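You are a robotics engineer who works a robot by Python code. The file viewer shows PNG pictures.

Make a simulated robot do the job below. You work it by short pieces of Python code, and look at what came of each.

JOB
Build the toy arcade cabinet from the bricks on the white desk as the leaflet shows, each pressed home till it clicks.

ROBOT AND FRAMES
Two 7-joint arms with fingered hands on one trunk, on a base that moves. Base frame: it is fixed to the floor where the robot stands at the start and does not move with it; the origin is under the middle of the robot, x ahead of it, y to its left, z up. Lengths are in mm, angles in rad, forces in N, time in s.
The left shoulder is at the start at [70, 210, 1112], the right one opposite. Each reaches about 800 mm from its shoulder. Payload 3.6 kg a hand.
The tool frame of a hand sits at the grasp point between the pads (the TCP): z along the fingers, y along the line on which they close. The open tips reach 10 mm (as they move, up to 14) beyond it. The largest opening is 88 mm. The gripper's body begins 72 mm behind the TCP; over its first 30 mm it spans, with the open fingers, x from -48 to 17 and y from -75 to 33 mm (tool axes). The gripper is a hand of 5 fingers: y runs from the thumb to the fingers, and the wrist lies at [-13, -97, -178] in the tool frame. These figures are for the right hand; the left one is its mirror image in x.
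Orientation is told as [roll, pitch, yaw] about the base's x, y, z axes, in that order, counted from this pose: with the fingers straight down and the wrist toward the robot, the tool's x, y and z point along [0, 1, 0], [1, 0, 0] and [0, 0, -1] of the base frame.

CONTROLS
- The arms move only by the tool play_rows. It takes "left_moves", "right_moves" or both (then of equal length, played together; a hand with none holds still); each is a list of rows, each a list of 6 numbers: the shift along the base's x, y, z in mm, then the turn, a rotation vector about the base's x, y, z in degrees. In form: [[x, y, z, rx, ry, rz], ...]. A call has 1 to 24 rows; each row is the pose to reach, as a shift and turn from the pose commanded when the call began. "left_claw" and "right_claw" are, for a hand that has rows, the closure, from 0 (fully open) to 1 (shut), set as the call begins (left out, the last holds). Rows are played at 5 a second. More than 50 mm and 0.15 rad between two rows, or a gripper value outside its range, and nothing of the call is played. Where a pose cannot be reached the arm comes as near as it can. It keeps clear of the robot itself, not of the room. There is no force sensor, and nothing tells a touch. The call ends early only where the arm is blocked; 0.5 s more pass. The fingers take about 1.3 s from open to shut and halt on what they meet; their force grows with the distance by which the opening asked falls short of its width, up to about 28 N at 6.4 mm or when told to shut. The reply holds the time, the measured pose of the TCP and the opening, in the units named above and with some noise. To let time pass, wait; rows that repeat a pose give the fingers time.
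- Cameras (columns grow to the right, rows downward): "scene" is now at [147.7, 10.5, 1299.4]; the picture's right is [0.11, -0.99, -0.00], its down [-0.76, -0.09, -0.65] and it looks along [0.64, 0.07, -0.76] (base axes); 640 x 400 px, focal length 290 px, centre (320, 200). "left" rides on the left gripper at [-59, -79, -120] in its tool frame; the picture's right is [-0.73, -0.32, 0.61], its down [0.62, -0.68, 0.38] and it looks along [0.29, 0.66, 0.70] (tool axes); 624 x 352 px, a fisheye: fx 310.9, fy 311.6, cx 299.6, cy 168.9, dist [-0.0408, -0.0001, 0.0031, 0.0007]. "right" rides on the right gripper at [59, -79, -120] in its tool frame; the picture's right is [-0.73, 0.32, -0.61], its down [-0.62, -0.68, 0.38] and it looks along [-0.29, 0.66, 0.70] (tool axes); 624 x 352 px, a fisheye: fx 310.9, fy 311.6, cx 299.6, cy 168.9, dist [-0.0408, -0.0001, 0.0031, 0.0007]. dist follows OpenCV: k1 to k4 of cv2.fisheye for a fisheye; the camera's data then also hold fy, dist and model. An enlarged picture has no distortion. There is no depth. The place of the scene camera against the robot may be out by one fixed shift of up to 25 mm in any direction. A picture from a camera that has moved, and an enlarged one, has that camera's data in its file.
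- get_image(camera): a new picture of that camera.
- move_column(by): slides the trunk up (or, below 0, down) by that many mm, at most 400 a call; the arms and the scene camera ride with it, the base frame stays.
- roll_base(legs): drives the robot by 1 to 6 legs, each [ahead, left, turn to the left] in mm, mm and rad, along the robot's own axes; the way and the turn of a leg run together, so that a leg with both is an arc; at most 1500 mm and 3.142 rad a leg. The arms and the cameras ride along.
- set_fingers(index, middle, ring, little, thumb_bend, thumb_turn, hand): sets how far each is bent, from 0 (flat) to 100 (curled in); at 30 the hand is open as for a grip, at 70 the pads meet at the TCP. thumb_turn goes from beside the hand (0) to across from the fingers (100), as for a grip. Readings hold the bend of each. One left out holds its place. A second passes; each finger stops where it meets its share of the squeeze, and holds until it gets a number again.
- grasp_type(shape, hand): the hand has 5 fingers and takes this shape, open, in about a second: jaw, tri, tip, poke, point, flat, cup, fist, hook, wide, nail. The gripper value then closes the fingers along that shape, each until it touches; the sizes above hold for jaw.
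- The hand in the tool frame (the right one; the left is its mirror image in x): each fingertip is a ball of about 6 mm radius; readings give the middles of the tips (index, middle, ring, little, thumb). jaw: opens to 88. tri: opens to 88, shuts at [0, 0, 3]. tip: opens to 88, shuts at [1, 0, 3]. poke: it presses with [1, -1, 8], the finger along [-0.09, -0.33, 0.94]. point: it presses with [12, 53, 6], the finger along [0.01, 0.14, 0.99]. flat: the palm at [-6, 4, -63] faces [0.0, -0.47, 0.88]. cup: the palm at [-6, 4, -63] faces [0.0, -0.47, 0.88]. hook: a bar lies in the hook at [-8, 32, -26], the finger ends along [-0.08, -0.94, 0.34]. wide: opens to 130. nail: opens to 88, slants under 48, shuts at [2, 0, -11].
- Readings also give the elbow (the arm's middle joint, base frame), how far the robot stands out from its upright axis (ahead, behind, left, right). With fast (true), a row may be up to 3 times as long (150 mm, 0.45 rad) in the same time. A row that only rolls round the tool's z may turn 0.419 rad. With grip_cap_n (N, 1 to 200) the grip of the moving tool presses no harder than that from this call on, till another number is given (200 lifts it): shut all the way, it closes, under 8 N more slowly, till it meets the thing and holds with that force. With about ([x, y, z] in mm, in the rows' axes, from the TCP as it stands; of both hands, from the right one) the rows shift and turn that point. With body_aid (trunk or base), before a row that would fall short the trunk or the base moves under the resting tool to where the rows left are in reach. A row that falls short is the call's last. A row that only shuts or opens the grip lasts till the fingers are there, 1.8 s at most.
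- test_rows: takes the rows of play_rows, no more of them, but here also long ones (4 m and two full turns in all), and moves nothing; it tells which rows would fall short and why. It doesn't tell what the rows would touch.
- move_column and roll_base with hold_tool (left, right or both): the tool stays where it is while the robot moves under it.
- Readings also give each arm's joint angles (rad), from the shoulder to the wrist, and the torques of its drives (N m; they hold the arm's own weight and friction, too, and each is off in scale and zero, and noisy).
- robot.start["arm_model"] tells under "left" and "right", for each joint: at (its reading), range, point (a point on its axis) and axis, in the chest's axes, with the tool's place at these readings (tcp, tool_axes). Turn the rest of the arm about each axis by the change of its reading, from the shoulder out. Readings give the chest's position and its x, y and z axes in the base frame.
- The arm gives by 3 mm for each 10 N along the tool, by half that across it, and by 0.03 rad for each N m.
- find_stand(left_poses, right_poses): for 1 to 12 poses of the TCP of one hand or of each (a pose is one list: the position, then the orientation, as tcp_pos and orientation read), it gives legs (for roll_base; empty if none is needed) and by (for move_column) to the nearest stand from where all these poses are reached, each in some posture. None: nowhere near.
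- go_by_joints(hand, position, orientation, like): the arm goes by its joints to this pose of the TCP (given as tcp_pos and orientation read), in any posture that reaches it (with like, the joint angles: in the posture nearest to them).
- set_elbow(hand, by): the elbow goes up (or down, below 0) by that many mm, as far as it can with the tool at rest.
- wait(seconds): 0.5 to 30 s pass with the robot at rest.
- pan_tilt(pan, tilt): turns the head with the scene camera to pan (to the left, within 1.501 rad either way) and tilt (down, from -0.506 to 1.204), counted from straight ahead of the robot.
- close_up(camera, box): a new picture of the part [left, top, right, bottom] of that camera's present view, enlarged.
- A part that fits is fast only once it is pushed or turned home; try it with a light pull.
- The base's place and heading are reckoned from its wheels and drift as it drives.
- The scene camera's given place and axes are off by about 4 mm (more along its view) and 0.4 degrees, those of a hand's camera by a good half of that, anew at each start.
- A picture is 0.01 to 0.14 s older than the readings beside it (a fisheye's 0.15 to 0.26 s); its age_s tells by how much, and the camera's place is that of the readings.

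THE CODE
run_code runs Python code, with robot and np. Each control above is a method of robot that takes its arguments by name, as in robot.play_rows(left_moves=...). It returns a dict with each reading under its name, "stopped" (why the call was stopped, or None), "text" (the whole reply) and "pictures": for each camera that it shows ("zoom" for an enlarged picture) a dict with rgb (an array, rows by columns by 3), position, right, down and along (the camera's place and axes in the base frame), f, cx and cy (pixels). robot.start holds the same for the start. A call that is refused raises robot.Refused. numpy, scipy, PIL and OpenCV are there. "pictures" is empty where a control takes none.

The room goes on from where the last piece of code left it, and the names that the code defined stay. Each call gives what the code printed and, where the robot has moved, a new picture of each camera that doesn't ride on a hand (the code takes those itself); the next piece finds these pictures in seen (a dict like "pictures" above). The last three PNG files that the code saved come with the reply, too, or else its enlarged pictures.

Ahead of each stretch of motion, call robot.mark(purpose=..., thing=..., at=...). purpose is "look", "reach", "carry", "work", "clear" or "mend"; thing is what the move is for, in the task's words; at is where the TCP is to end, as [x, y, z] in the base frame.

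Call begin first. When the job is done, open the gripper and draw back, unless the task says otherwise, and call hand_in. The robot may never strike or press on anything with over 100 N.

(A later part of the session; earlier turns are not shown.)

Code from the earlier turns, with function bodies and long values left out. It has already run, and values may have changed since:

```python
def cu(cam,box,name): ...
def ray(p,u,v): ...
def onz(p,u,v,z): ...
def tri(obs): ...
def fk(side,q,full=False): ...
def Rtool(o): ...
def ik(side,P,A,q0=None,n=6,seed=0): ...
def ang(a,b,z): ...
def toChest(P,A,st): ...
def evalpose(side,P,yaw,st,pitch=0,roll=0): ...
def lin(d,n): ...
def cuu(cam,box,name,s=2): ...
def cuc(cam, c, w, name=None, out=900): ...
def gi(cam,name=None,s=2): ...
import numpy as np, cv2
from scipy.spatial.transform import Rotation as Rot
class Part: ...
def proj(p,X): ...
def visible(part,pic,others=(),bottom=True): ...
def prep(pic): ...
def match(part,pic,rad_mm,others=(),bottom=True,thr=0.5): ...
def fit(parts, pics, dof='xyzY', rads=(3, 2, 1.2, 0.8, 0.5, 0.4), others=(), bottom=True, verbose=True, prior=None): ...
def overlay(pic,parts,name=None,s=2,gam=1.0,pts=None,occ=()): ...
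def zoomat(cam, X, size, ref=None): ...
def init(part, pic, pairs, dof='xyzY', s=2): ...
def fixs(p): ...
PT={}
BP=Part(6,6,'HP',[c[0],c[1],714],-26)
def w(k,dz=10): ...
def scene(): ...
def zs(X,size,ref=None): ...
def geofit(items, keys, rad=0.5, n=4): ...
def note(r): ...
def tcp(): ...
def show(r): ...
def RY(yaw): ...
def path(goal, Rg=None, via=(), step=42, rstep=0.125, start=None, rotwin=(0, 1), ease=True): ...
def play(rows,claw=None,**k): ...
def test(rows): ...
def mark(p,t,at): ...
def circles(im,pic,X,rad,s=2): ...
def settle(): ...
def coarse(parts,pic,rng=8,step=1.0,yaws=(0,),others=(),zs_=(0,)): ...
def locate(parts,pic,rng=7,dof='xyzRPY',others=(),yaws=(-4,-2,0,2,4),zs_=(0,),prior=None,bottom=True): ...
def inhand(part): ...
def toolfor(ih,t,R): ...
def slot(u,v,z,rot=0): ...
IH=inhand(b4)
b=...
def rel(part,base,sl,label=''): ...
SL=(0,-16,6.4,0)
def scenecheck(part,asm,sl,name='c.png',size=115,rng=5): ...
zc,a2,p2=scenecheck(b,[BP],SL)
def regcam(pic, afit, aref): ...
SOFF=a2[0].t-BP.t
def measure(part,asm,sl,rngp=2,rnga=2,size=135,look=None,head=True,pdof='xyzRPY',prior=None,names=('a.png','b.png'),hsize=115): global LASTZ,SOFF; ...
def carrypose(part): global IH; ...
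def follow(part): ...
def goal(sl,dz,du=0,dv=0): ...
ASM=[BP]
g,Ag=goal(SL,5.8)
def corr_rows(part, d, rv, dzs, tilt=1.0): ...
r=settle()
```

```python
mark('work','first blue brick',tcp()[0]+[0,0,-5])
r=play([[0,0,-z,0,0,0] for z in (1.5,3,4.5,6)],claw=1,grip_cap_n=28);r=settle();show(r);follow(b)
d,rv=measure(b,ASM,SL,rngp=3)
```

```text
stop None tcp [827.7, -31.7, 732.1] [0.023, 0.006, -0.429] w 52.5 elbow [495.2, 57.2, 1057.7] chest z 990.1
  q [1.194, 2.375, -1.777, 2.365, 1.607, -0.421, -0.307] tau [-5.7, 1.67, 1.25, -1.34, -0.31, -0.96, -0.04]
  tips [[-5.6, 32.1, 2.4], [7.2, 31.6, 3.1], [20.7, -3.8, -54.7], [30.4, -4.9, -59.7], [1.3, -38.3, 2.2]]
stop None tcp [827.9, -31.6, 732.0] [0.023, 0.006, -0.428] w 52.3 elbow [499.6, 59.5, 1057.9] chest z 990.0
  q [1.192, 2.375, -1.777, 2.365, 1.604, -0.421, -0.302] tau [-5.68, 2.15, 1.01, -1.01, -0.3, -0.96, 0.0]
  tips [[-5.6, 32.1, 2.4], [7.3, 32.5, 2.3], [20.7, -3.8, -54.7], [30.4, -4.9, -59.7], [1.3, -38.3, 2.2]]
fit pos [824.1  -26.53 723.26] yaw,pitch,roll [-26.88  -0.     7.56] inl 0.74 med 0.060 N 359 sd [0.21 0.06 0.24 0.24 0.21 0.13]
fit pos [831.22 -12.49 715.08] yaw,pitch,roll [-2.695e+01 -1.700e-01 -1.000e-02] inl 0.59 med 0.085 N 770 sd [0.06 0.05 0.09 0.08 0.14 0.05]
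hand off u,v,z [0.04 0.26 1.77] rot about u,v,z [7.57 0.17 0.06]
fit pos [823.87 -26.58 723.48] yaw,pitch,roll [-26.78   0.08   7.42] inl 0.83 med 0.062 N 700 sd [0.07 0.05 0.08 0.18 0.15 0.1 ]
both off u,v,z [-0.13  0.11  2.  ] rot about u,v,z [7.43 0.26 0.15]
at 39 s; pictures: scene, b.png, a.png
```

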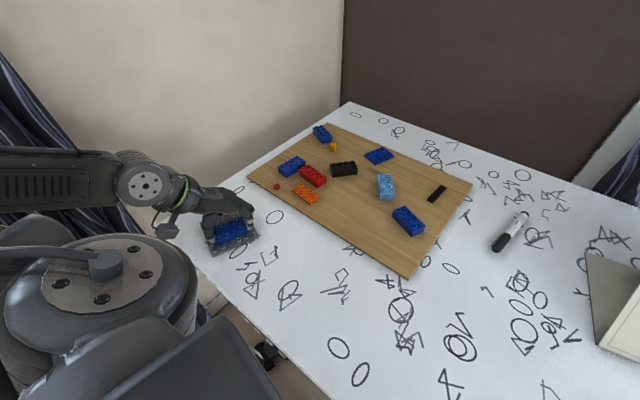

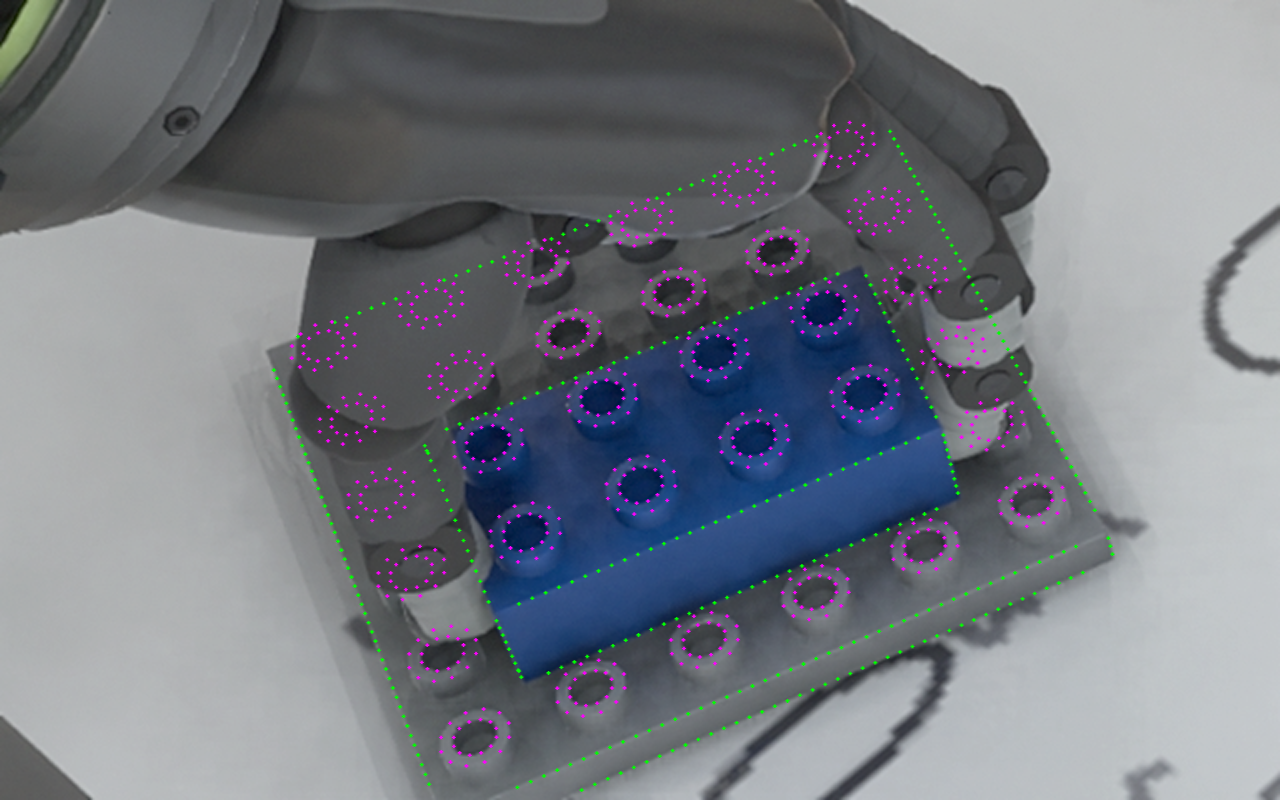

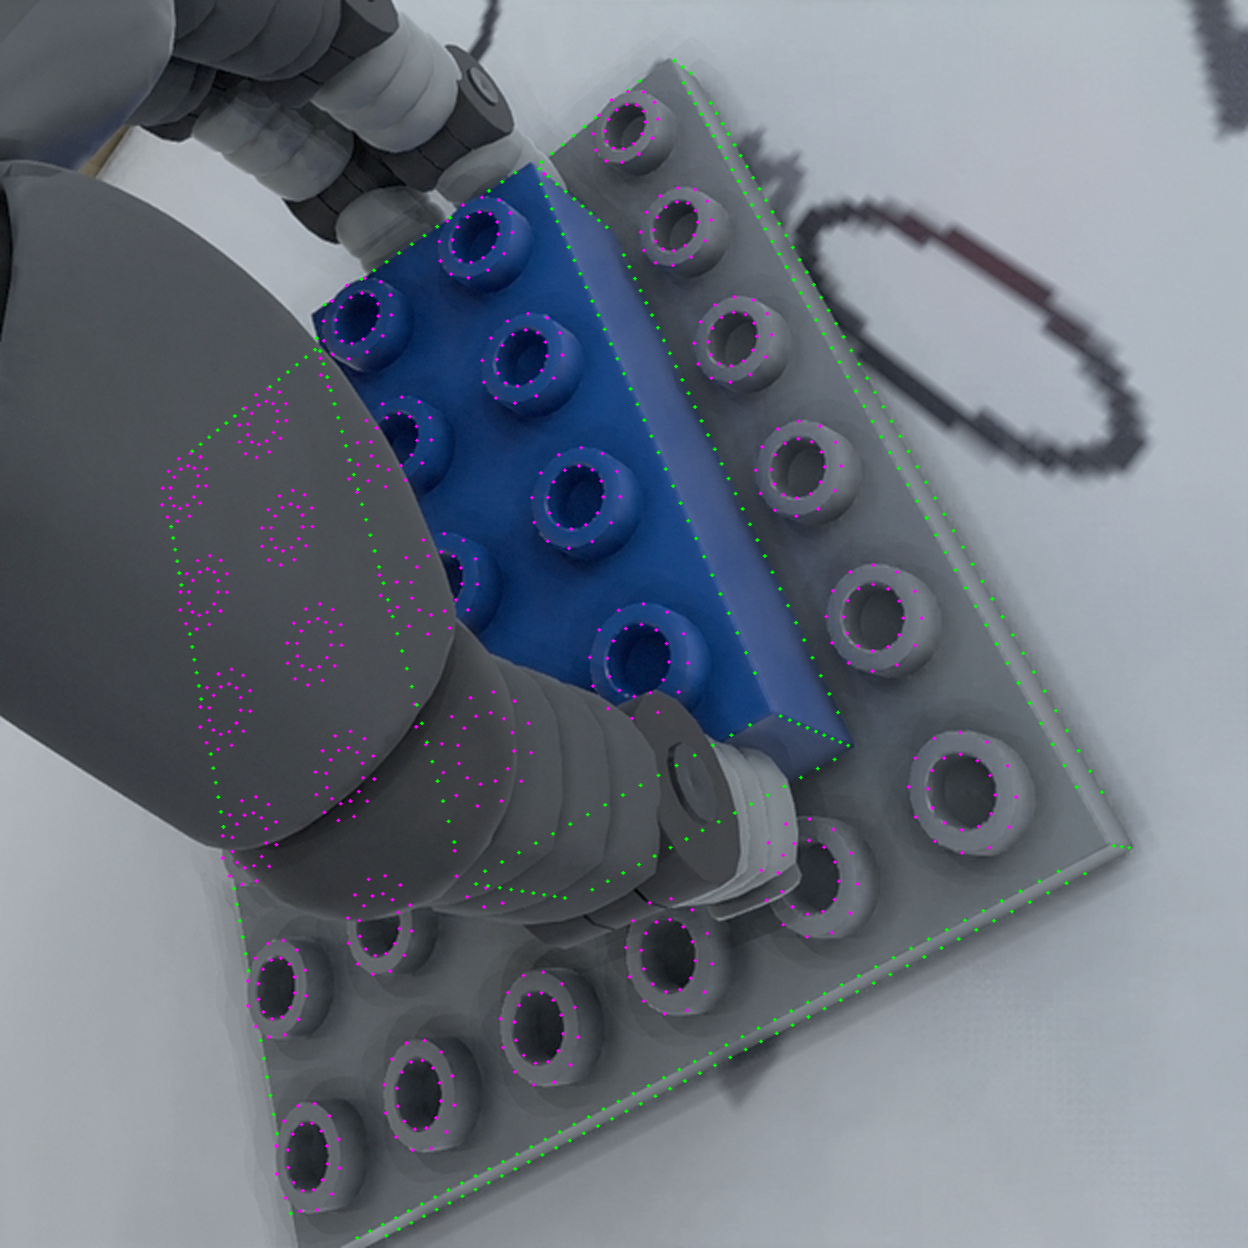

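```python
mark('clear','first blue brick',tcp()[0]+[0,0,30])
r=play([[0,0,3.5,0,0,0],[0,0,7,0,0,0]])
c=BP.t+BP.R@[2.0,-15.5,0];Ag=RY(BP.ypr[0])
g=np.array([c[0],c[1],762.])
r=play(path(g,Ag,via=[tcp()[0]+[0,0,1.5],tcp()[0]+[0,0,10]],step=10,rotwin=(0.3,1)),claw=0.1)
b.t,b.R=slot(0,-16,6.4+1.8);b.R=b.R@Rot.from_euler('x',6,degrees=True).as_matrix()
d,rv=measure(b,ASM,SL,rngp=3)
```

```text
stop None tcp [827.5, -30.9, 732.9] [0.021, 0.009, -0.43] w 52.4 elbow [495.7, 54.7, 1059.5] chest z 988.7
  q [1.194, 2.386, -1.77, 2.368, 1.627, -0.428, -0.321] tau [-2.2, 4.39, 4.97, -0.33, 0.11, 0.19, 0.04]
  tips [[-6.7, 32.7, 3.5], [6.7, 32.5, 2.6], [20.7, -3.8, -54.7], [30.4, -4.9, -59.7], [1.3, -38.3, 2.2]]
stop None tcp [825.5, -26.1, 761.8] [-0.004, -0.01, -0.464] w 76.8 elbow [477.4, 49.9, 1054.5] chest z 989.0
  q [1.257, 2.443, -1.693, 2.347, 1.85, -0.562, -0.515] tau [-3.36, 2.6, 6.72, -0.31, 0.14, 0.65, -0.03]
  tips [[-6.8, 45.0, 2.3], [6.9, 46.6, 2.8], [20.6, -5.5, -47.2], [31.7, -5.4, -51.9], [-0.4, -46.0, 2.3]]
fit pos [822.27 -23.66 722.73] yaw,pitch,roll [-27.12   0.14   7.31] inl 0.92 med 0.036 N 330 sd [0.18 0.05 0.23 0.24 0.24 0.1 ]
fit pos [829.78  -9.51 714.22] yaw,pitch,roll [-27.29  -0.08   0.08] inl 0.62 med 0.088 N 851 sd [0.06 0.04 0.1  0.09 0.11 0.04]
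hand off u,v,z [-0.17 -0.01  2.13] rot about u,v,z [7.23 0.23 0.15]
fit pos [822.39 -23.64 722.67] yaw,pitch,roll [-27.15   0.03   7.4 ] inl 0.94 med 0.045 N 702 sd [0.06 0.04 0.07 0.16 0.14 0.08]
both off u,v,z [-0.08  0.07  2.07] rot about u,v,z [7.33 0.12 0.12]
at 42 s; pictures: scene, b.png, a.png
```

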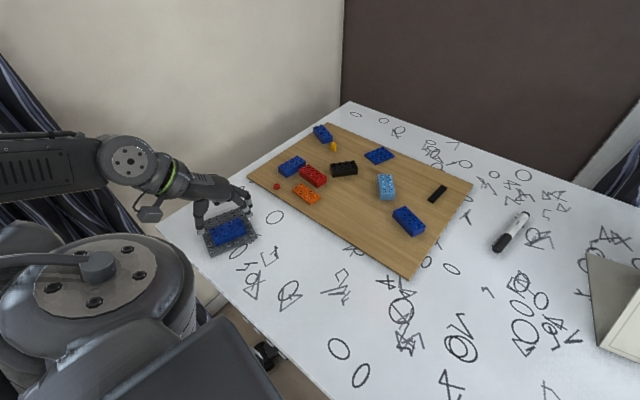

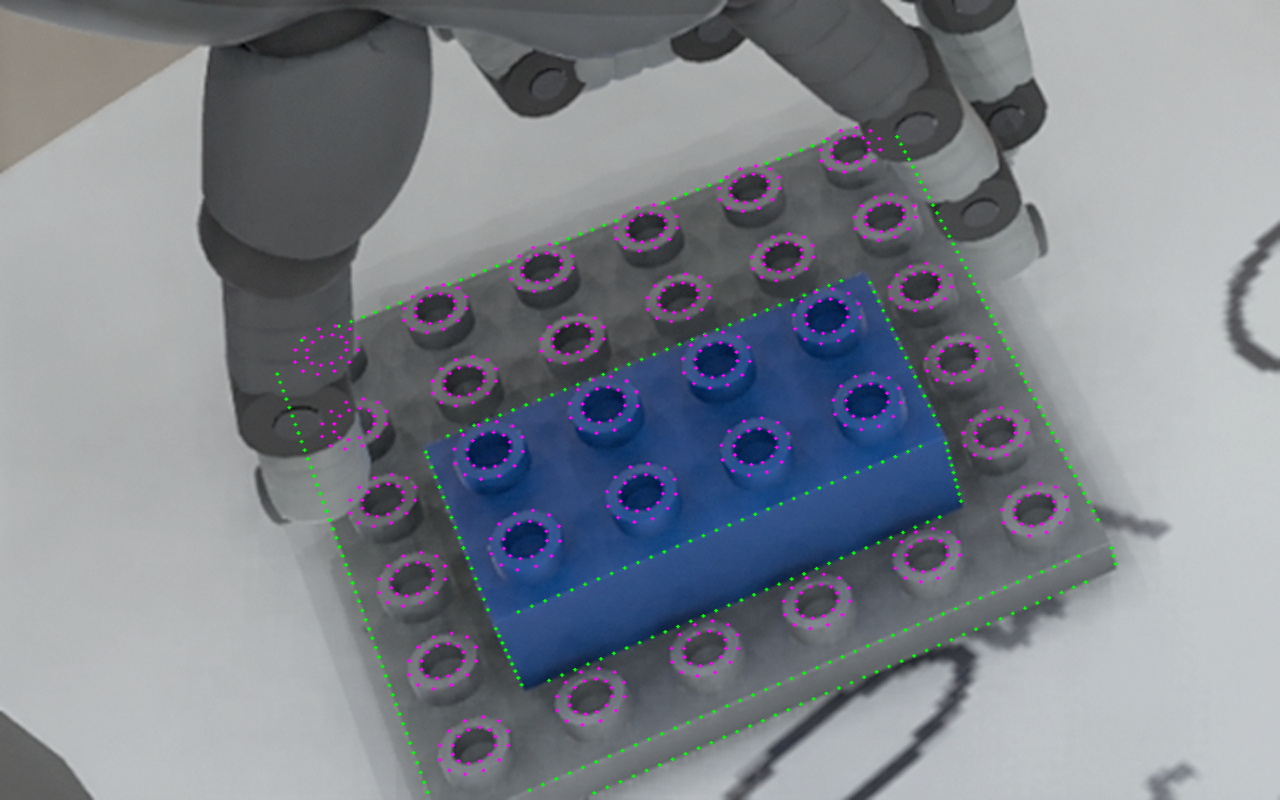

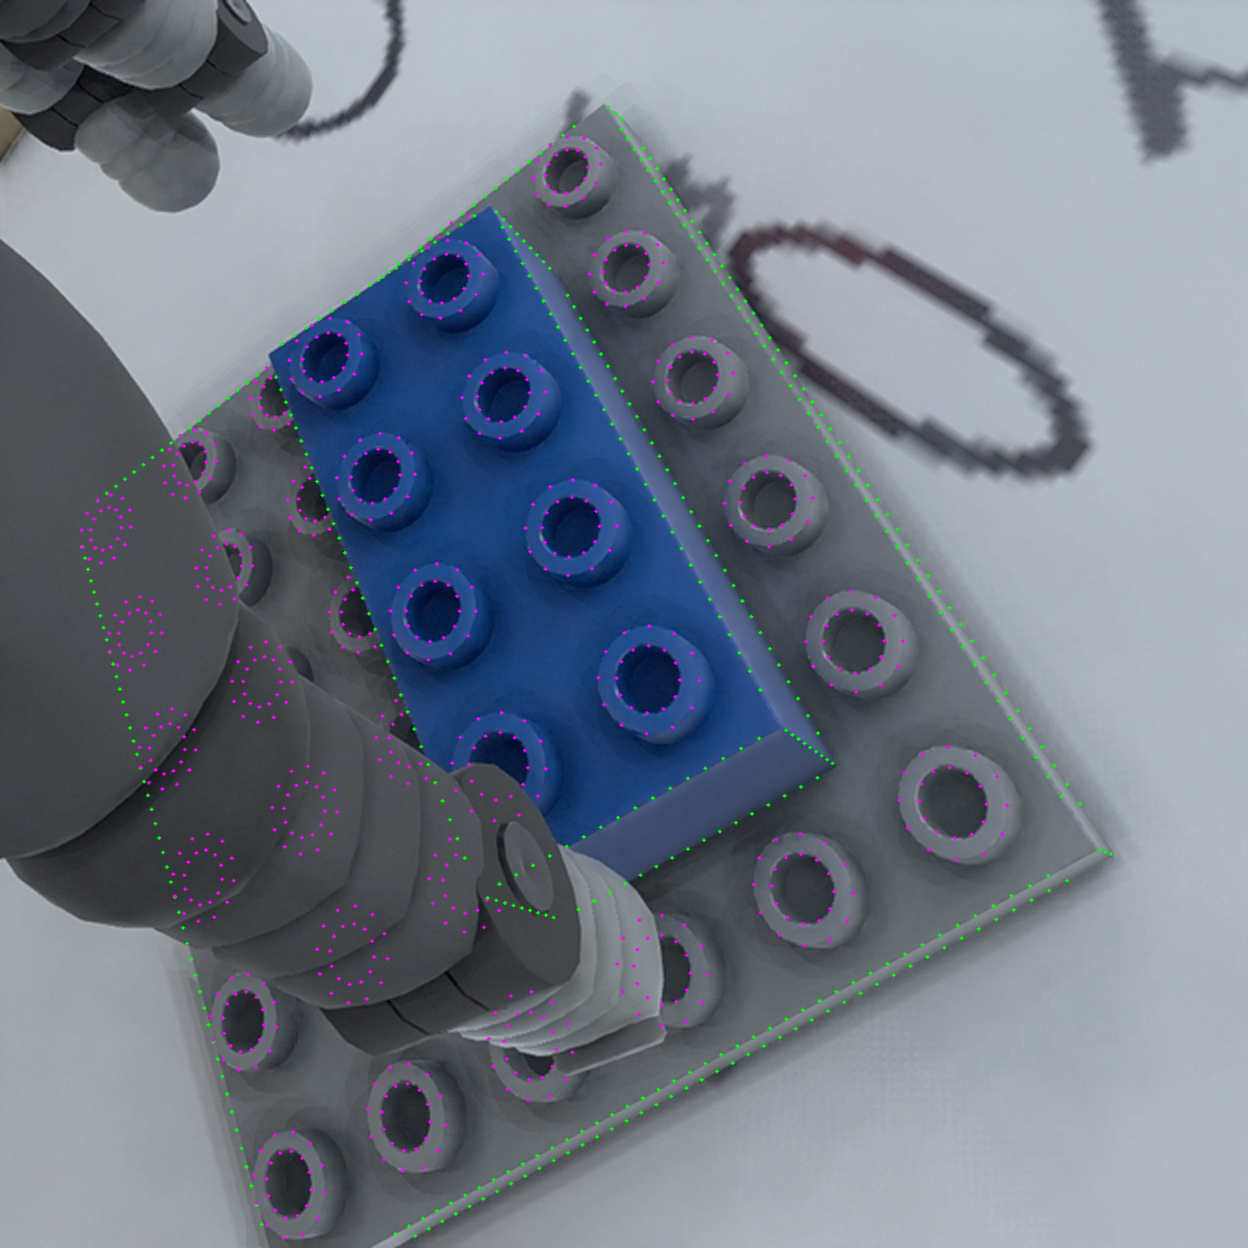

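```python
c=BP.t+BP.R@[2.0,-15.5,0];Ag=RY(BP.ypr[0]);g=np.array([c[0],c[1],760.])
mark('work','first blue brick',[c[0],c[1],750])
r=play([[0]*6],claw=1)
P,A=tcp();rv_=np.degrees(Rot.from_matrix(Ag@A.T).as_rotvec())
rows=[list(np.r_[c[:2]-P[:2],z-P[2],rv_]) for z in (757,752,748,744,741)]
r=play(rows);r=settle();show(r)
b.t,b.R=slot(0,-16,6.4+0.5)
d,rv=measure(b,ASM,SL,rngp=2)
```

```text
stop None tcp [825.4, -26.3, 761.8] [-0.004, -0.01, -0.464] w 0.5 elbow [477.4, 49.9, 1054.5] chest z 989.0
  q [1.257, 2.443, -1.693, 2.349, 1.848, -0.562, -0.513] tau [-2.53, 2.78, 6.13, -0.84, 0.19, 0.52, 0.04]
  tips [[-8.0, 0.8, 3.1], [6.8, 0.7, 2.5], [21.6, -4.9, -48.2], [29.9, -6.2, -52.9], [0.1, -3.7, 2.1]]
stop None tcp [826.3, -23.5, 747.1] [0.007, 0.005, -0.478] w 0.5 elbow [483.6, 53.9, 1052.4] chest z 989.7
  q [1.246, 2.412, -1.737, 2.33, 1.813, -0.529, -0.522] tau [-5.57, 0.67, 0.45, 0.39, 0.02, -0.98, 0.03]
  tips [[-7.0, -2.8, 1.9], [8.4, -0.7, 2.6], [21.2, -3.8, -54.7], [30.9, -4.4, -58.5], [0.4, 2.3, -0.1]]
stop None tcp [826.3, -23.5, 747.1] [0.007, 0.005, -0.478] w 0.5 elbow [485.2, 53.1, 1051.3] chest z 989.5
  q [1.246, 2.414, -1.735, 2.332, 1.813, -0.529, -0.52] tau [-5.27, 1.07, 0.54, 0.09, 0.03, -1.29, 0.07]
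  tips [[-7.0, -2.8, 1.9], [8.4, -0.7, 2.6], [21.2, -3.8, -54.7], [30.9, -4.4, -58.5], [0.4, 2.3, -0.1]]
fit pos [822.18 -24.72 722.46] yaw,pitch,roll [-27.27  -0.09   6.41] inl 0.80 med 0.059 N 361 sd [0.12 0.05 0.18 0.19 0.21 0.1 ]
fit pos [829.57 -10.6  714.32] yaw,pitch,roll [-27.33  -0.21   0.09] inl 0.75 med 0.080 N 821 sd [0.06 0.03 0.09 0.08 0.11 0.04]
hand off u,v,z [-0.05  0.08  1.76] rot about u,v,z [6.32 0.12 0.06]
fit pos [822.12 -24.77 722.54] yaw,pitch,roll [-27.26  -0.05   6.25] inl 0.82 med 0.070 N 700 sd [0.06 0.04 0.09 0.16 0.17 0.09]
both off u,v,z [-0.08  0.01  1.84] rot about u,v,z [6.16 0.16 0.07]
at 48 s; pictures: scene, b.png, a.png
```

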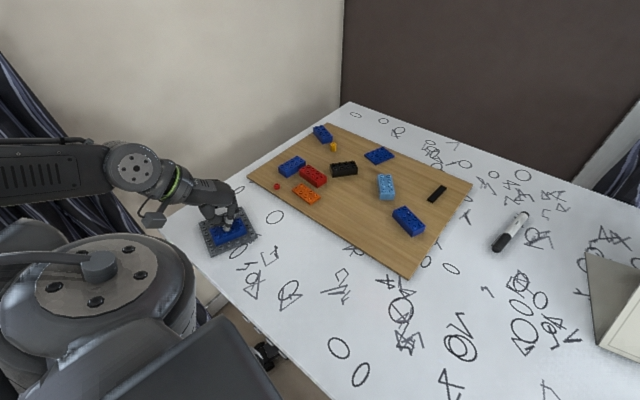

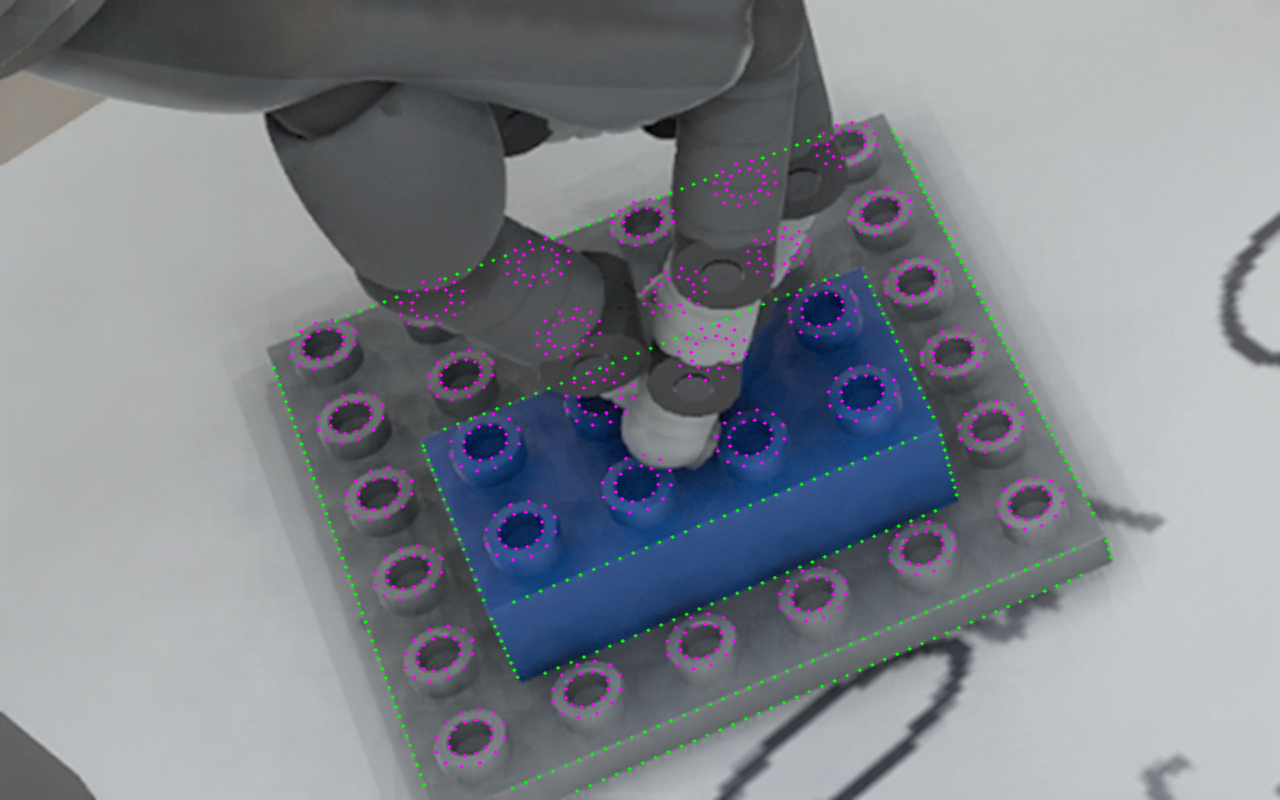

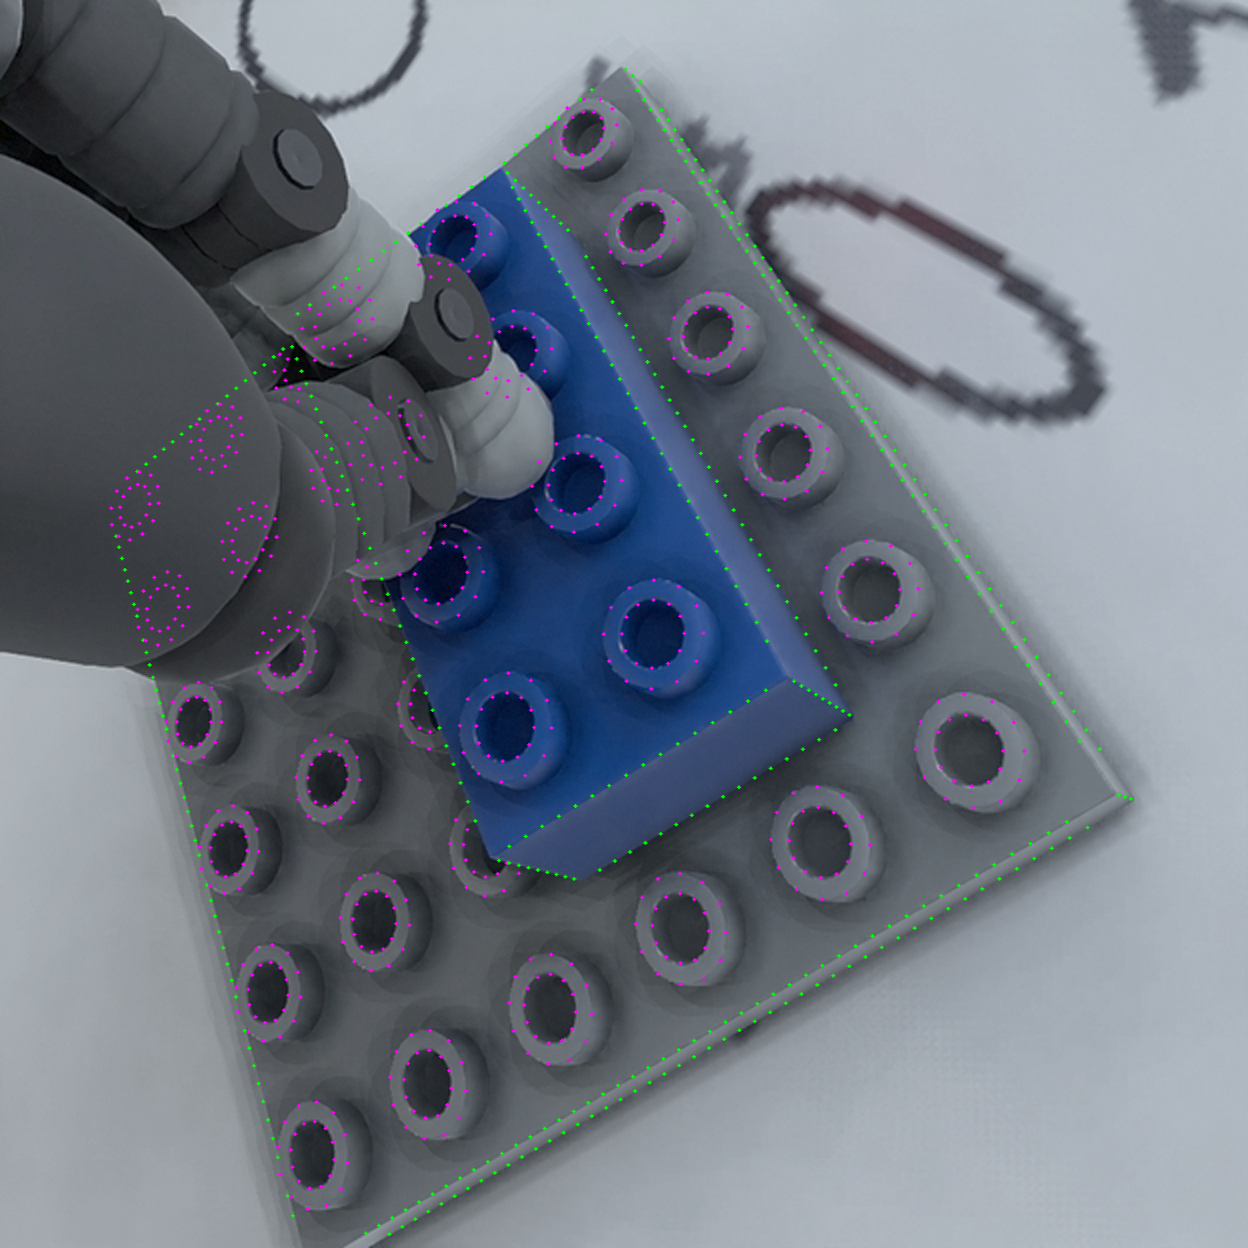

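```python
r=play([[0,0,-z,0,0,0] for z in (2.5,5,7)]);r=settle();show(r)
b.t,b.R=slot(0,-16,6.4+0.5)
d,rv=measure(b,ASM,SL,rngp=2)
```

```text
stop None tcp [826.6, -22.1, 745.0] [0.013, 0.001, -0.477] w 0.5 elbow [484.6, 55.7, 1049.9] chest z 989.7
  q [1.244, 2.409, -1.747, 2.328, 1.801, -0.513, -0.52] tau [-7.79, -0.25, -4.14, 2.16, 0.37, -3.02, 0.1]
  tips [[-7.0, -2.8, 1.9], [8.4, -0.7, 2.6], [21.2, -3.8, -54.7], [30.9, -4.4, -58.5], [0.1, 0.9, -0.4]]
stop None tcp [826.6, -22.1, 745.0] [0.013, 0.001, -0.477] w 0.5 elbow [484.6, 55.7, 1049.9] chest z 989.6
  q [1.246, 2.409, -1.747, 2.328, 1.803, -0.513, -0.52] tau [-7.55, -0.39, -4.84, 1.87, 0.23, -2.94, 0.13]
  tips [[-7.0, -2.8, 1.9], [8.4, -0.7, 2.6], [21.2, -3.8, -54.7], [30.9, -4.4, -58.5], [0.8, 1.7, 0.8]]
fit pos [822.18 -26.22 721.  ] yaw,pitch,roll [-27.5   -0.19   0.09] inl 0.76 med 0.072 N 361 sd [0.15 0.05 0.19 0.2  0.24 0.12]
fit pos [829.65 -11.92 714.75] yaw,pitch,roll [-27.43  -0.24   0.16] inl 0.73 med 0.085 N 826 sd [0.06 0.03 0.09 0.08 0.12 0.04]
hand off u,v,z [-0.02 -0.12 -0.1 ] rot about u,v,z [-0.07  0.05 -0.06]
fit pos [822.04 -26.27 721.22] yaw,pitch,roll [-27.43  -0.16  -0.03] inl 0.77 med 0.078 N 689 sd [0.07 0.04 0.09 0.17 0.18 0.1 ]
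both off u,v,z [-0.12 -0.23  0.12] rot about u,v,z [-0.19  0.08  0.  ]
at 49 s; pictures: scene, b.png, a.png
```

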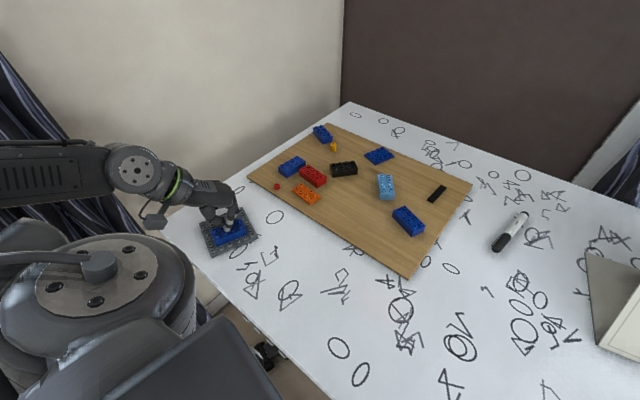

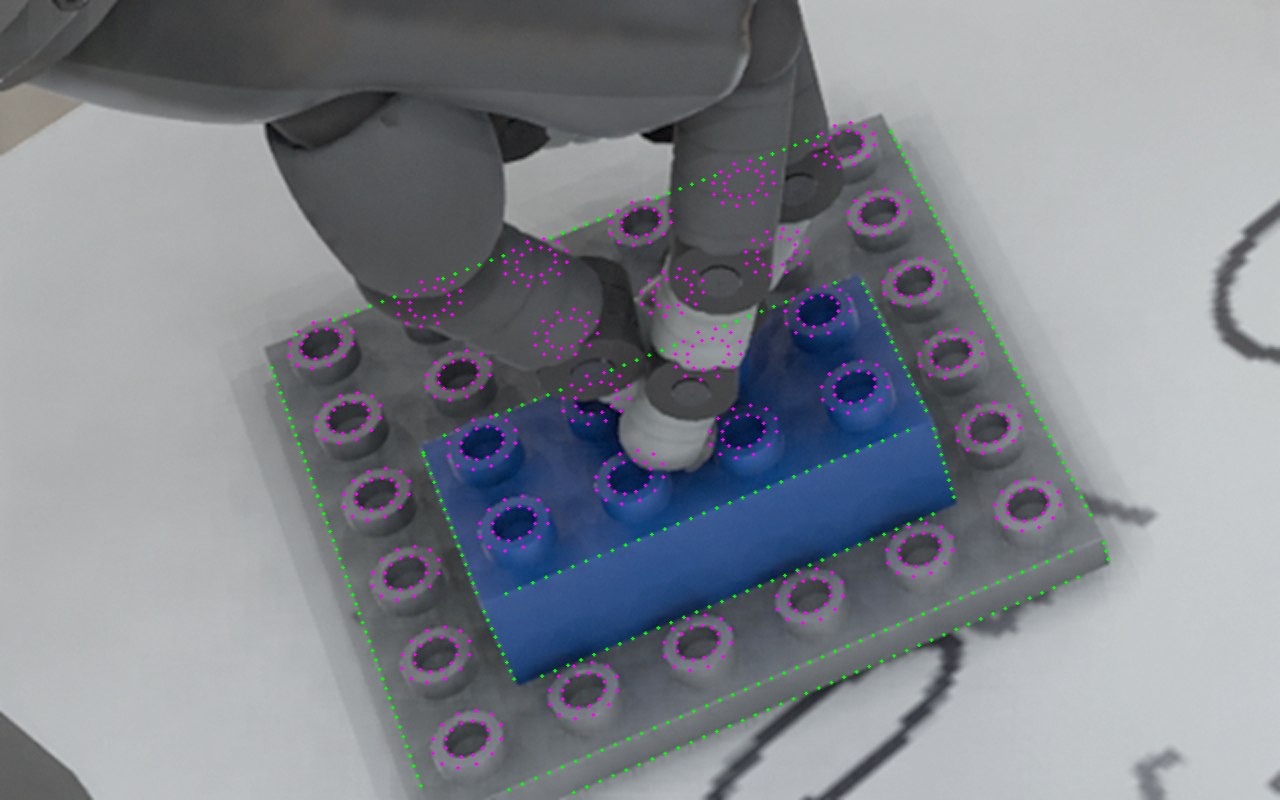

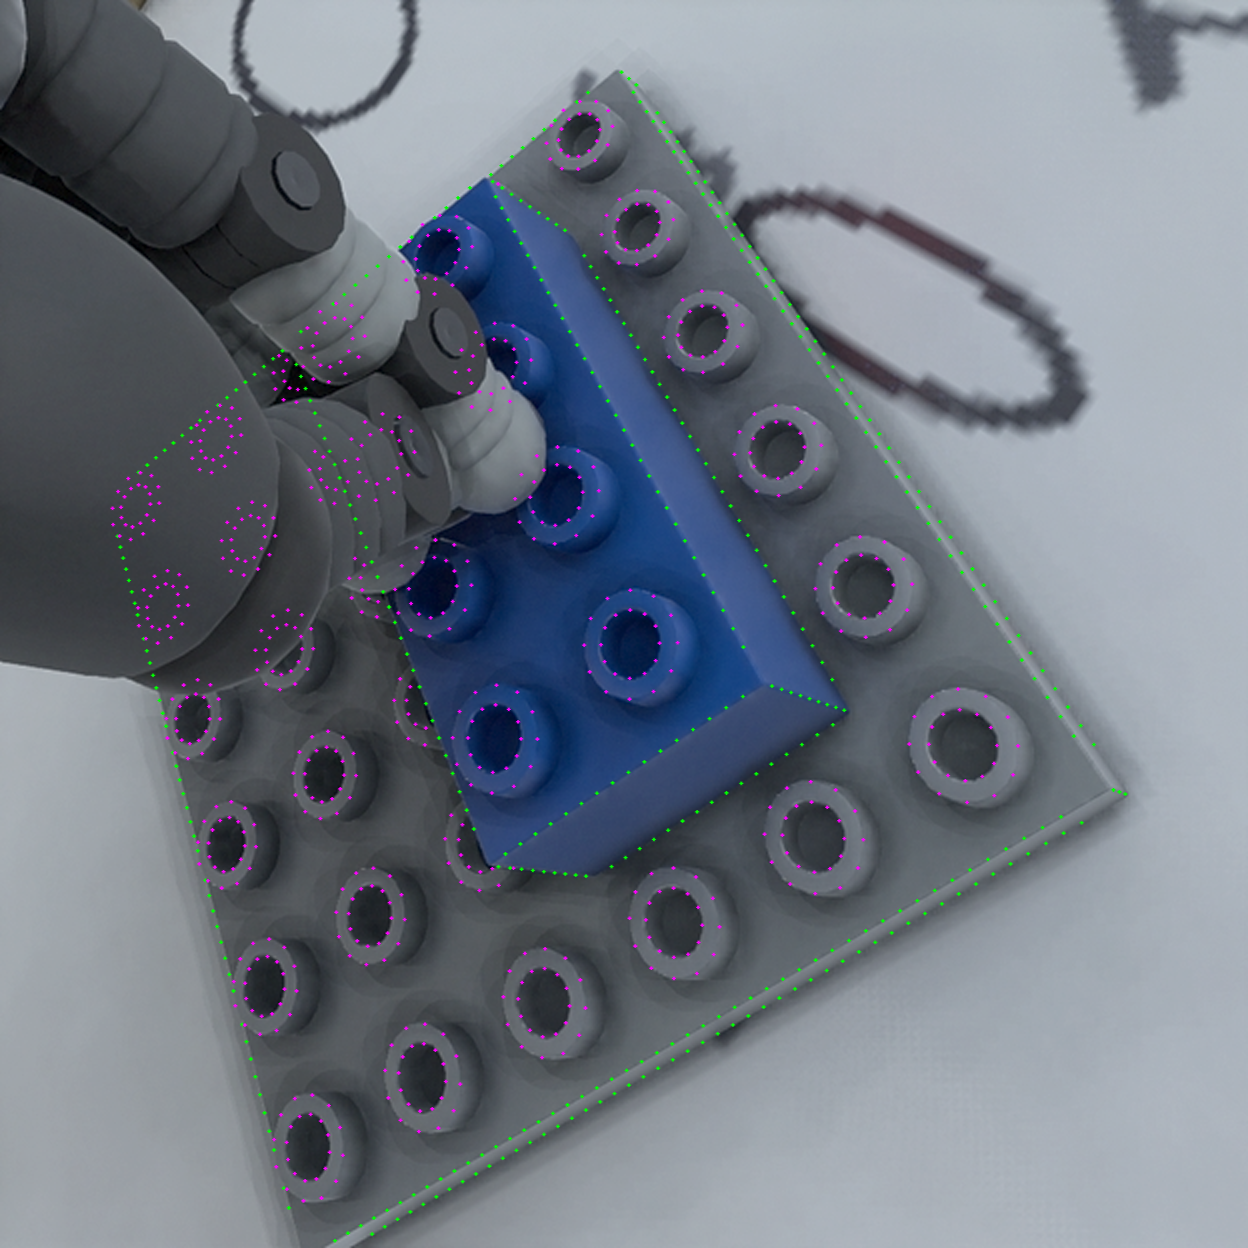

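```python
def seat(part,sl):
    part.t,part.R=slot(*sl);ASM.append(part)
def hoverlook(k,dof='xyzRPY',rng=7,name='a.png'):
    p=PT[k];H=gi('left');z=zoomat('left',p.t+[0,0,p.H/2],max(45,p.half.max()*2+32),H)
    locate(p,z,rng=rng,dof=dof,yaws=(0,) if p.round else (-2,0,2),others=[q for kk,q in PT.items() if kk!=k and q not in ASM]);overlay(z,[p],name,gam=0.7);return p
mark('clear','first blue brick',tcp()[0]+[0,0,25])
r=play([[0,0,z,0,0,0] for z in (8,20,34)])
d,rv=measure(b,ASM,SL,rngp=1,names=('b.png','c.png'))
PT['blueF']=b;seat(b,SL)
p=PT['blueL'];hov=p.t+[0,0,55];rows=path(hov,RY(p.ypr[0]),via=[tcp()[0]+[25,0,12]],step=45)
if abs(d[2])<0.5 and test(rows):
    mark('reach','second blue brick',hov)
    r=play(rows,claw=0);p=hoverlook('blueL')
```

```text
stop None tcp [824.7, -24.2, 766.9] [-0.001, 0.008, -0.48] w 0.5 elbow [475.7, 50.0, 1055.0] chest z 990.1
  q [1.244, 2.447, -1.656, 2.349, 1.873, -0.597, -0.524] tau [-2.3, 3.15, 6.04, -0.73, 0.29, 0.42, 0.02]
  tips [[-7.5, -1.3, 2.8], [8.4, -0.7, 2.6], [21.2, -3.8, -54.7], [30.9, -4.4, -58.5], [-1.5, 2.6, -1.5]]
fit pos [819.51 -26.83 721.84] yaw,pitch,roll [-28.35  -0.37   0.47] inl 0.88 med 0.049 N 363 sd [0.12 0.05 0.19 0.2  0.23 0.1 ]
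fit pos [827.07 -12.76 715.59] yaw,pitch,roll [-28.2   -0.23   0.16] inl 0.80 med 0.076 N 884 sd [0.05 0.03 0.09 0.09 0.12 0.04]
hand off u,v,z [ 0.01  0.05 -0.1 ] rot about u,v,z [ 0.31 -0.14 -0.14]
fit pos [819.34 -26.92 722.03] yaw,pitch,roll [-28.28  -0.26   0.18] inl 0.90 med 0.061 N 691 sd [0.06 0.04 0.08 0.17 0.17 0.09]
both off u,v,z [-0.09 -0.11  0.09] rot about u,v,z [ 0.02 -0.03 -0.07]
every row is in reach
left fingertips at the last pose, as now bent (base frame): [[1048.0, -12.0, 778.0], [1052.0, 2.0, 778.0], [1051.0, 16.0, 835.0], [1052.0, 26.0, 839.0], [1053.0, -7.0, 781.0]]
stop None tcp [1051.0, -5.8, 780.3] [-0.002, 0.005, -0.218] w 82.1 elbow [677.3, 82.5, 1009.3] chest z 992.0
  q [1.061, 1.761, -1.251, 1.77, 1.564, -0.737, 0.11] tau [4.94, 5.24, 7.63, -0.98, -0.03, 0.61, 0.07]
  tips [[-7.4, 48.0, 4.1], [8.2, 50.2, 3.4], [21.2, -5.8, -46.3], [30.9, -6.8, -52.4], [0.0, -49.8, 1.2]]
fit pos [1051.97  -11.24  725.05] yaw,pitch,roll [-12.55   0.15   0.19] inl 0.98 med 0.047 N 363 sd [0.12 0.06 0.19 0.2  0.18 0.09]
at 53 s; pictures: scene, c.png, b.png, a.png
```

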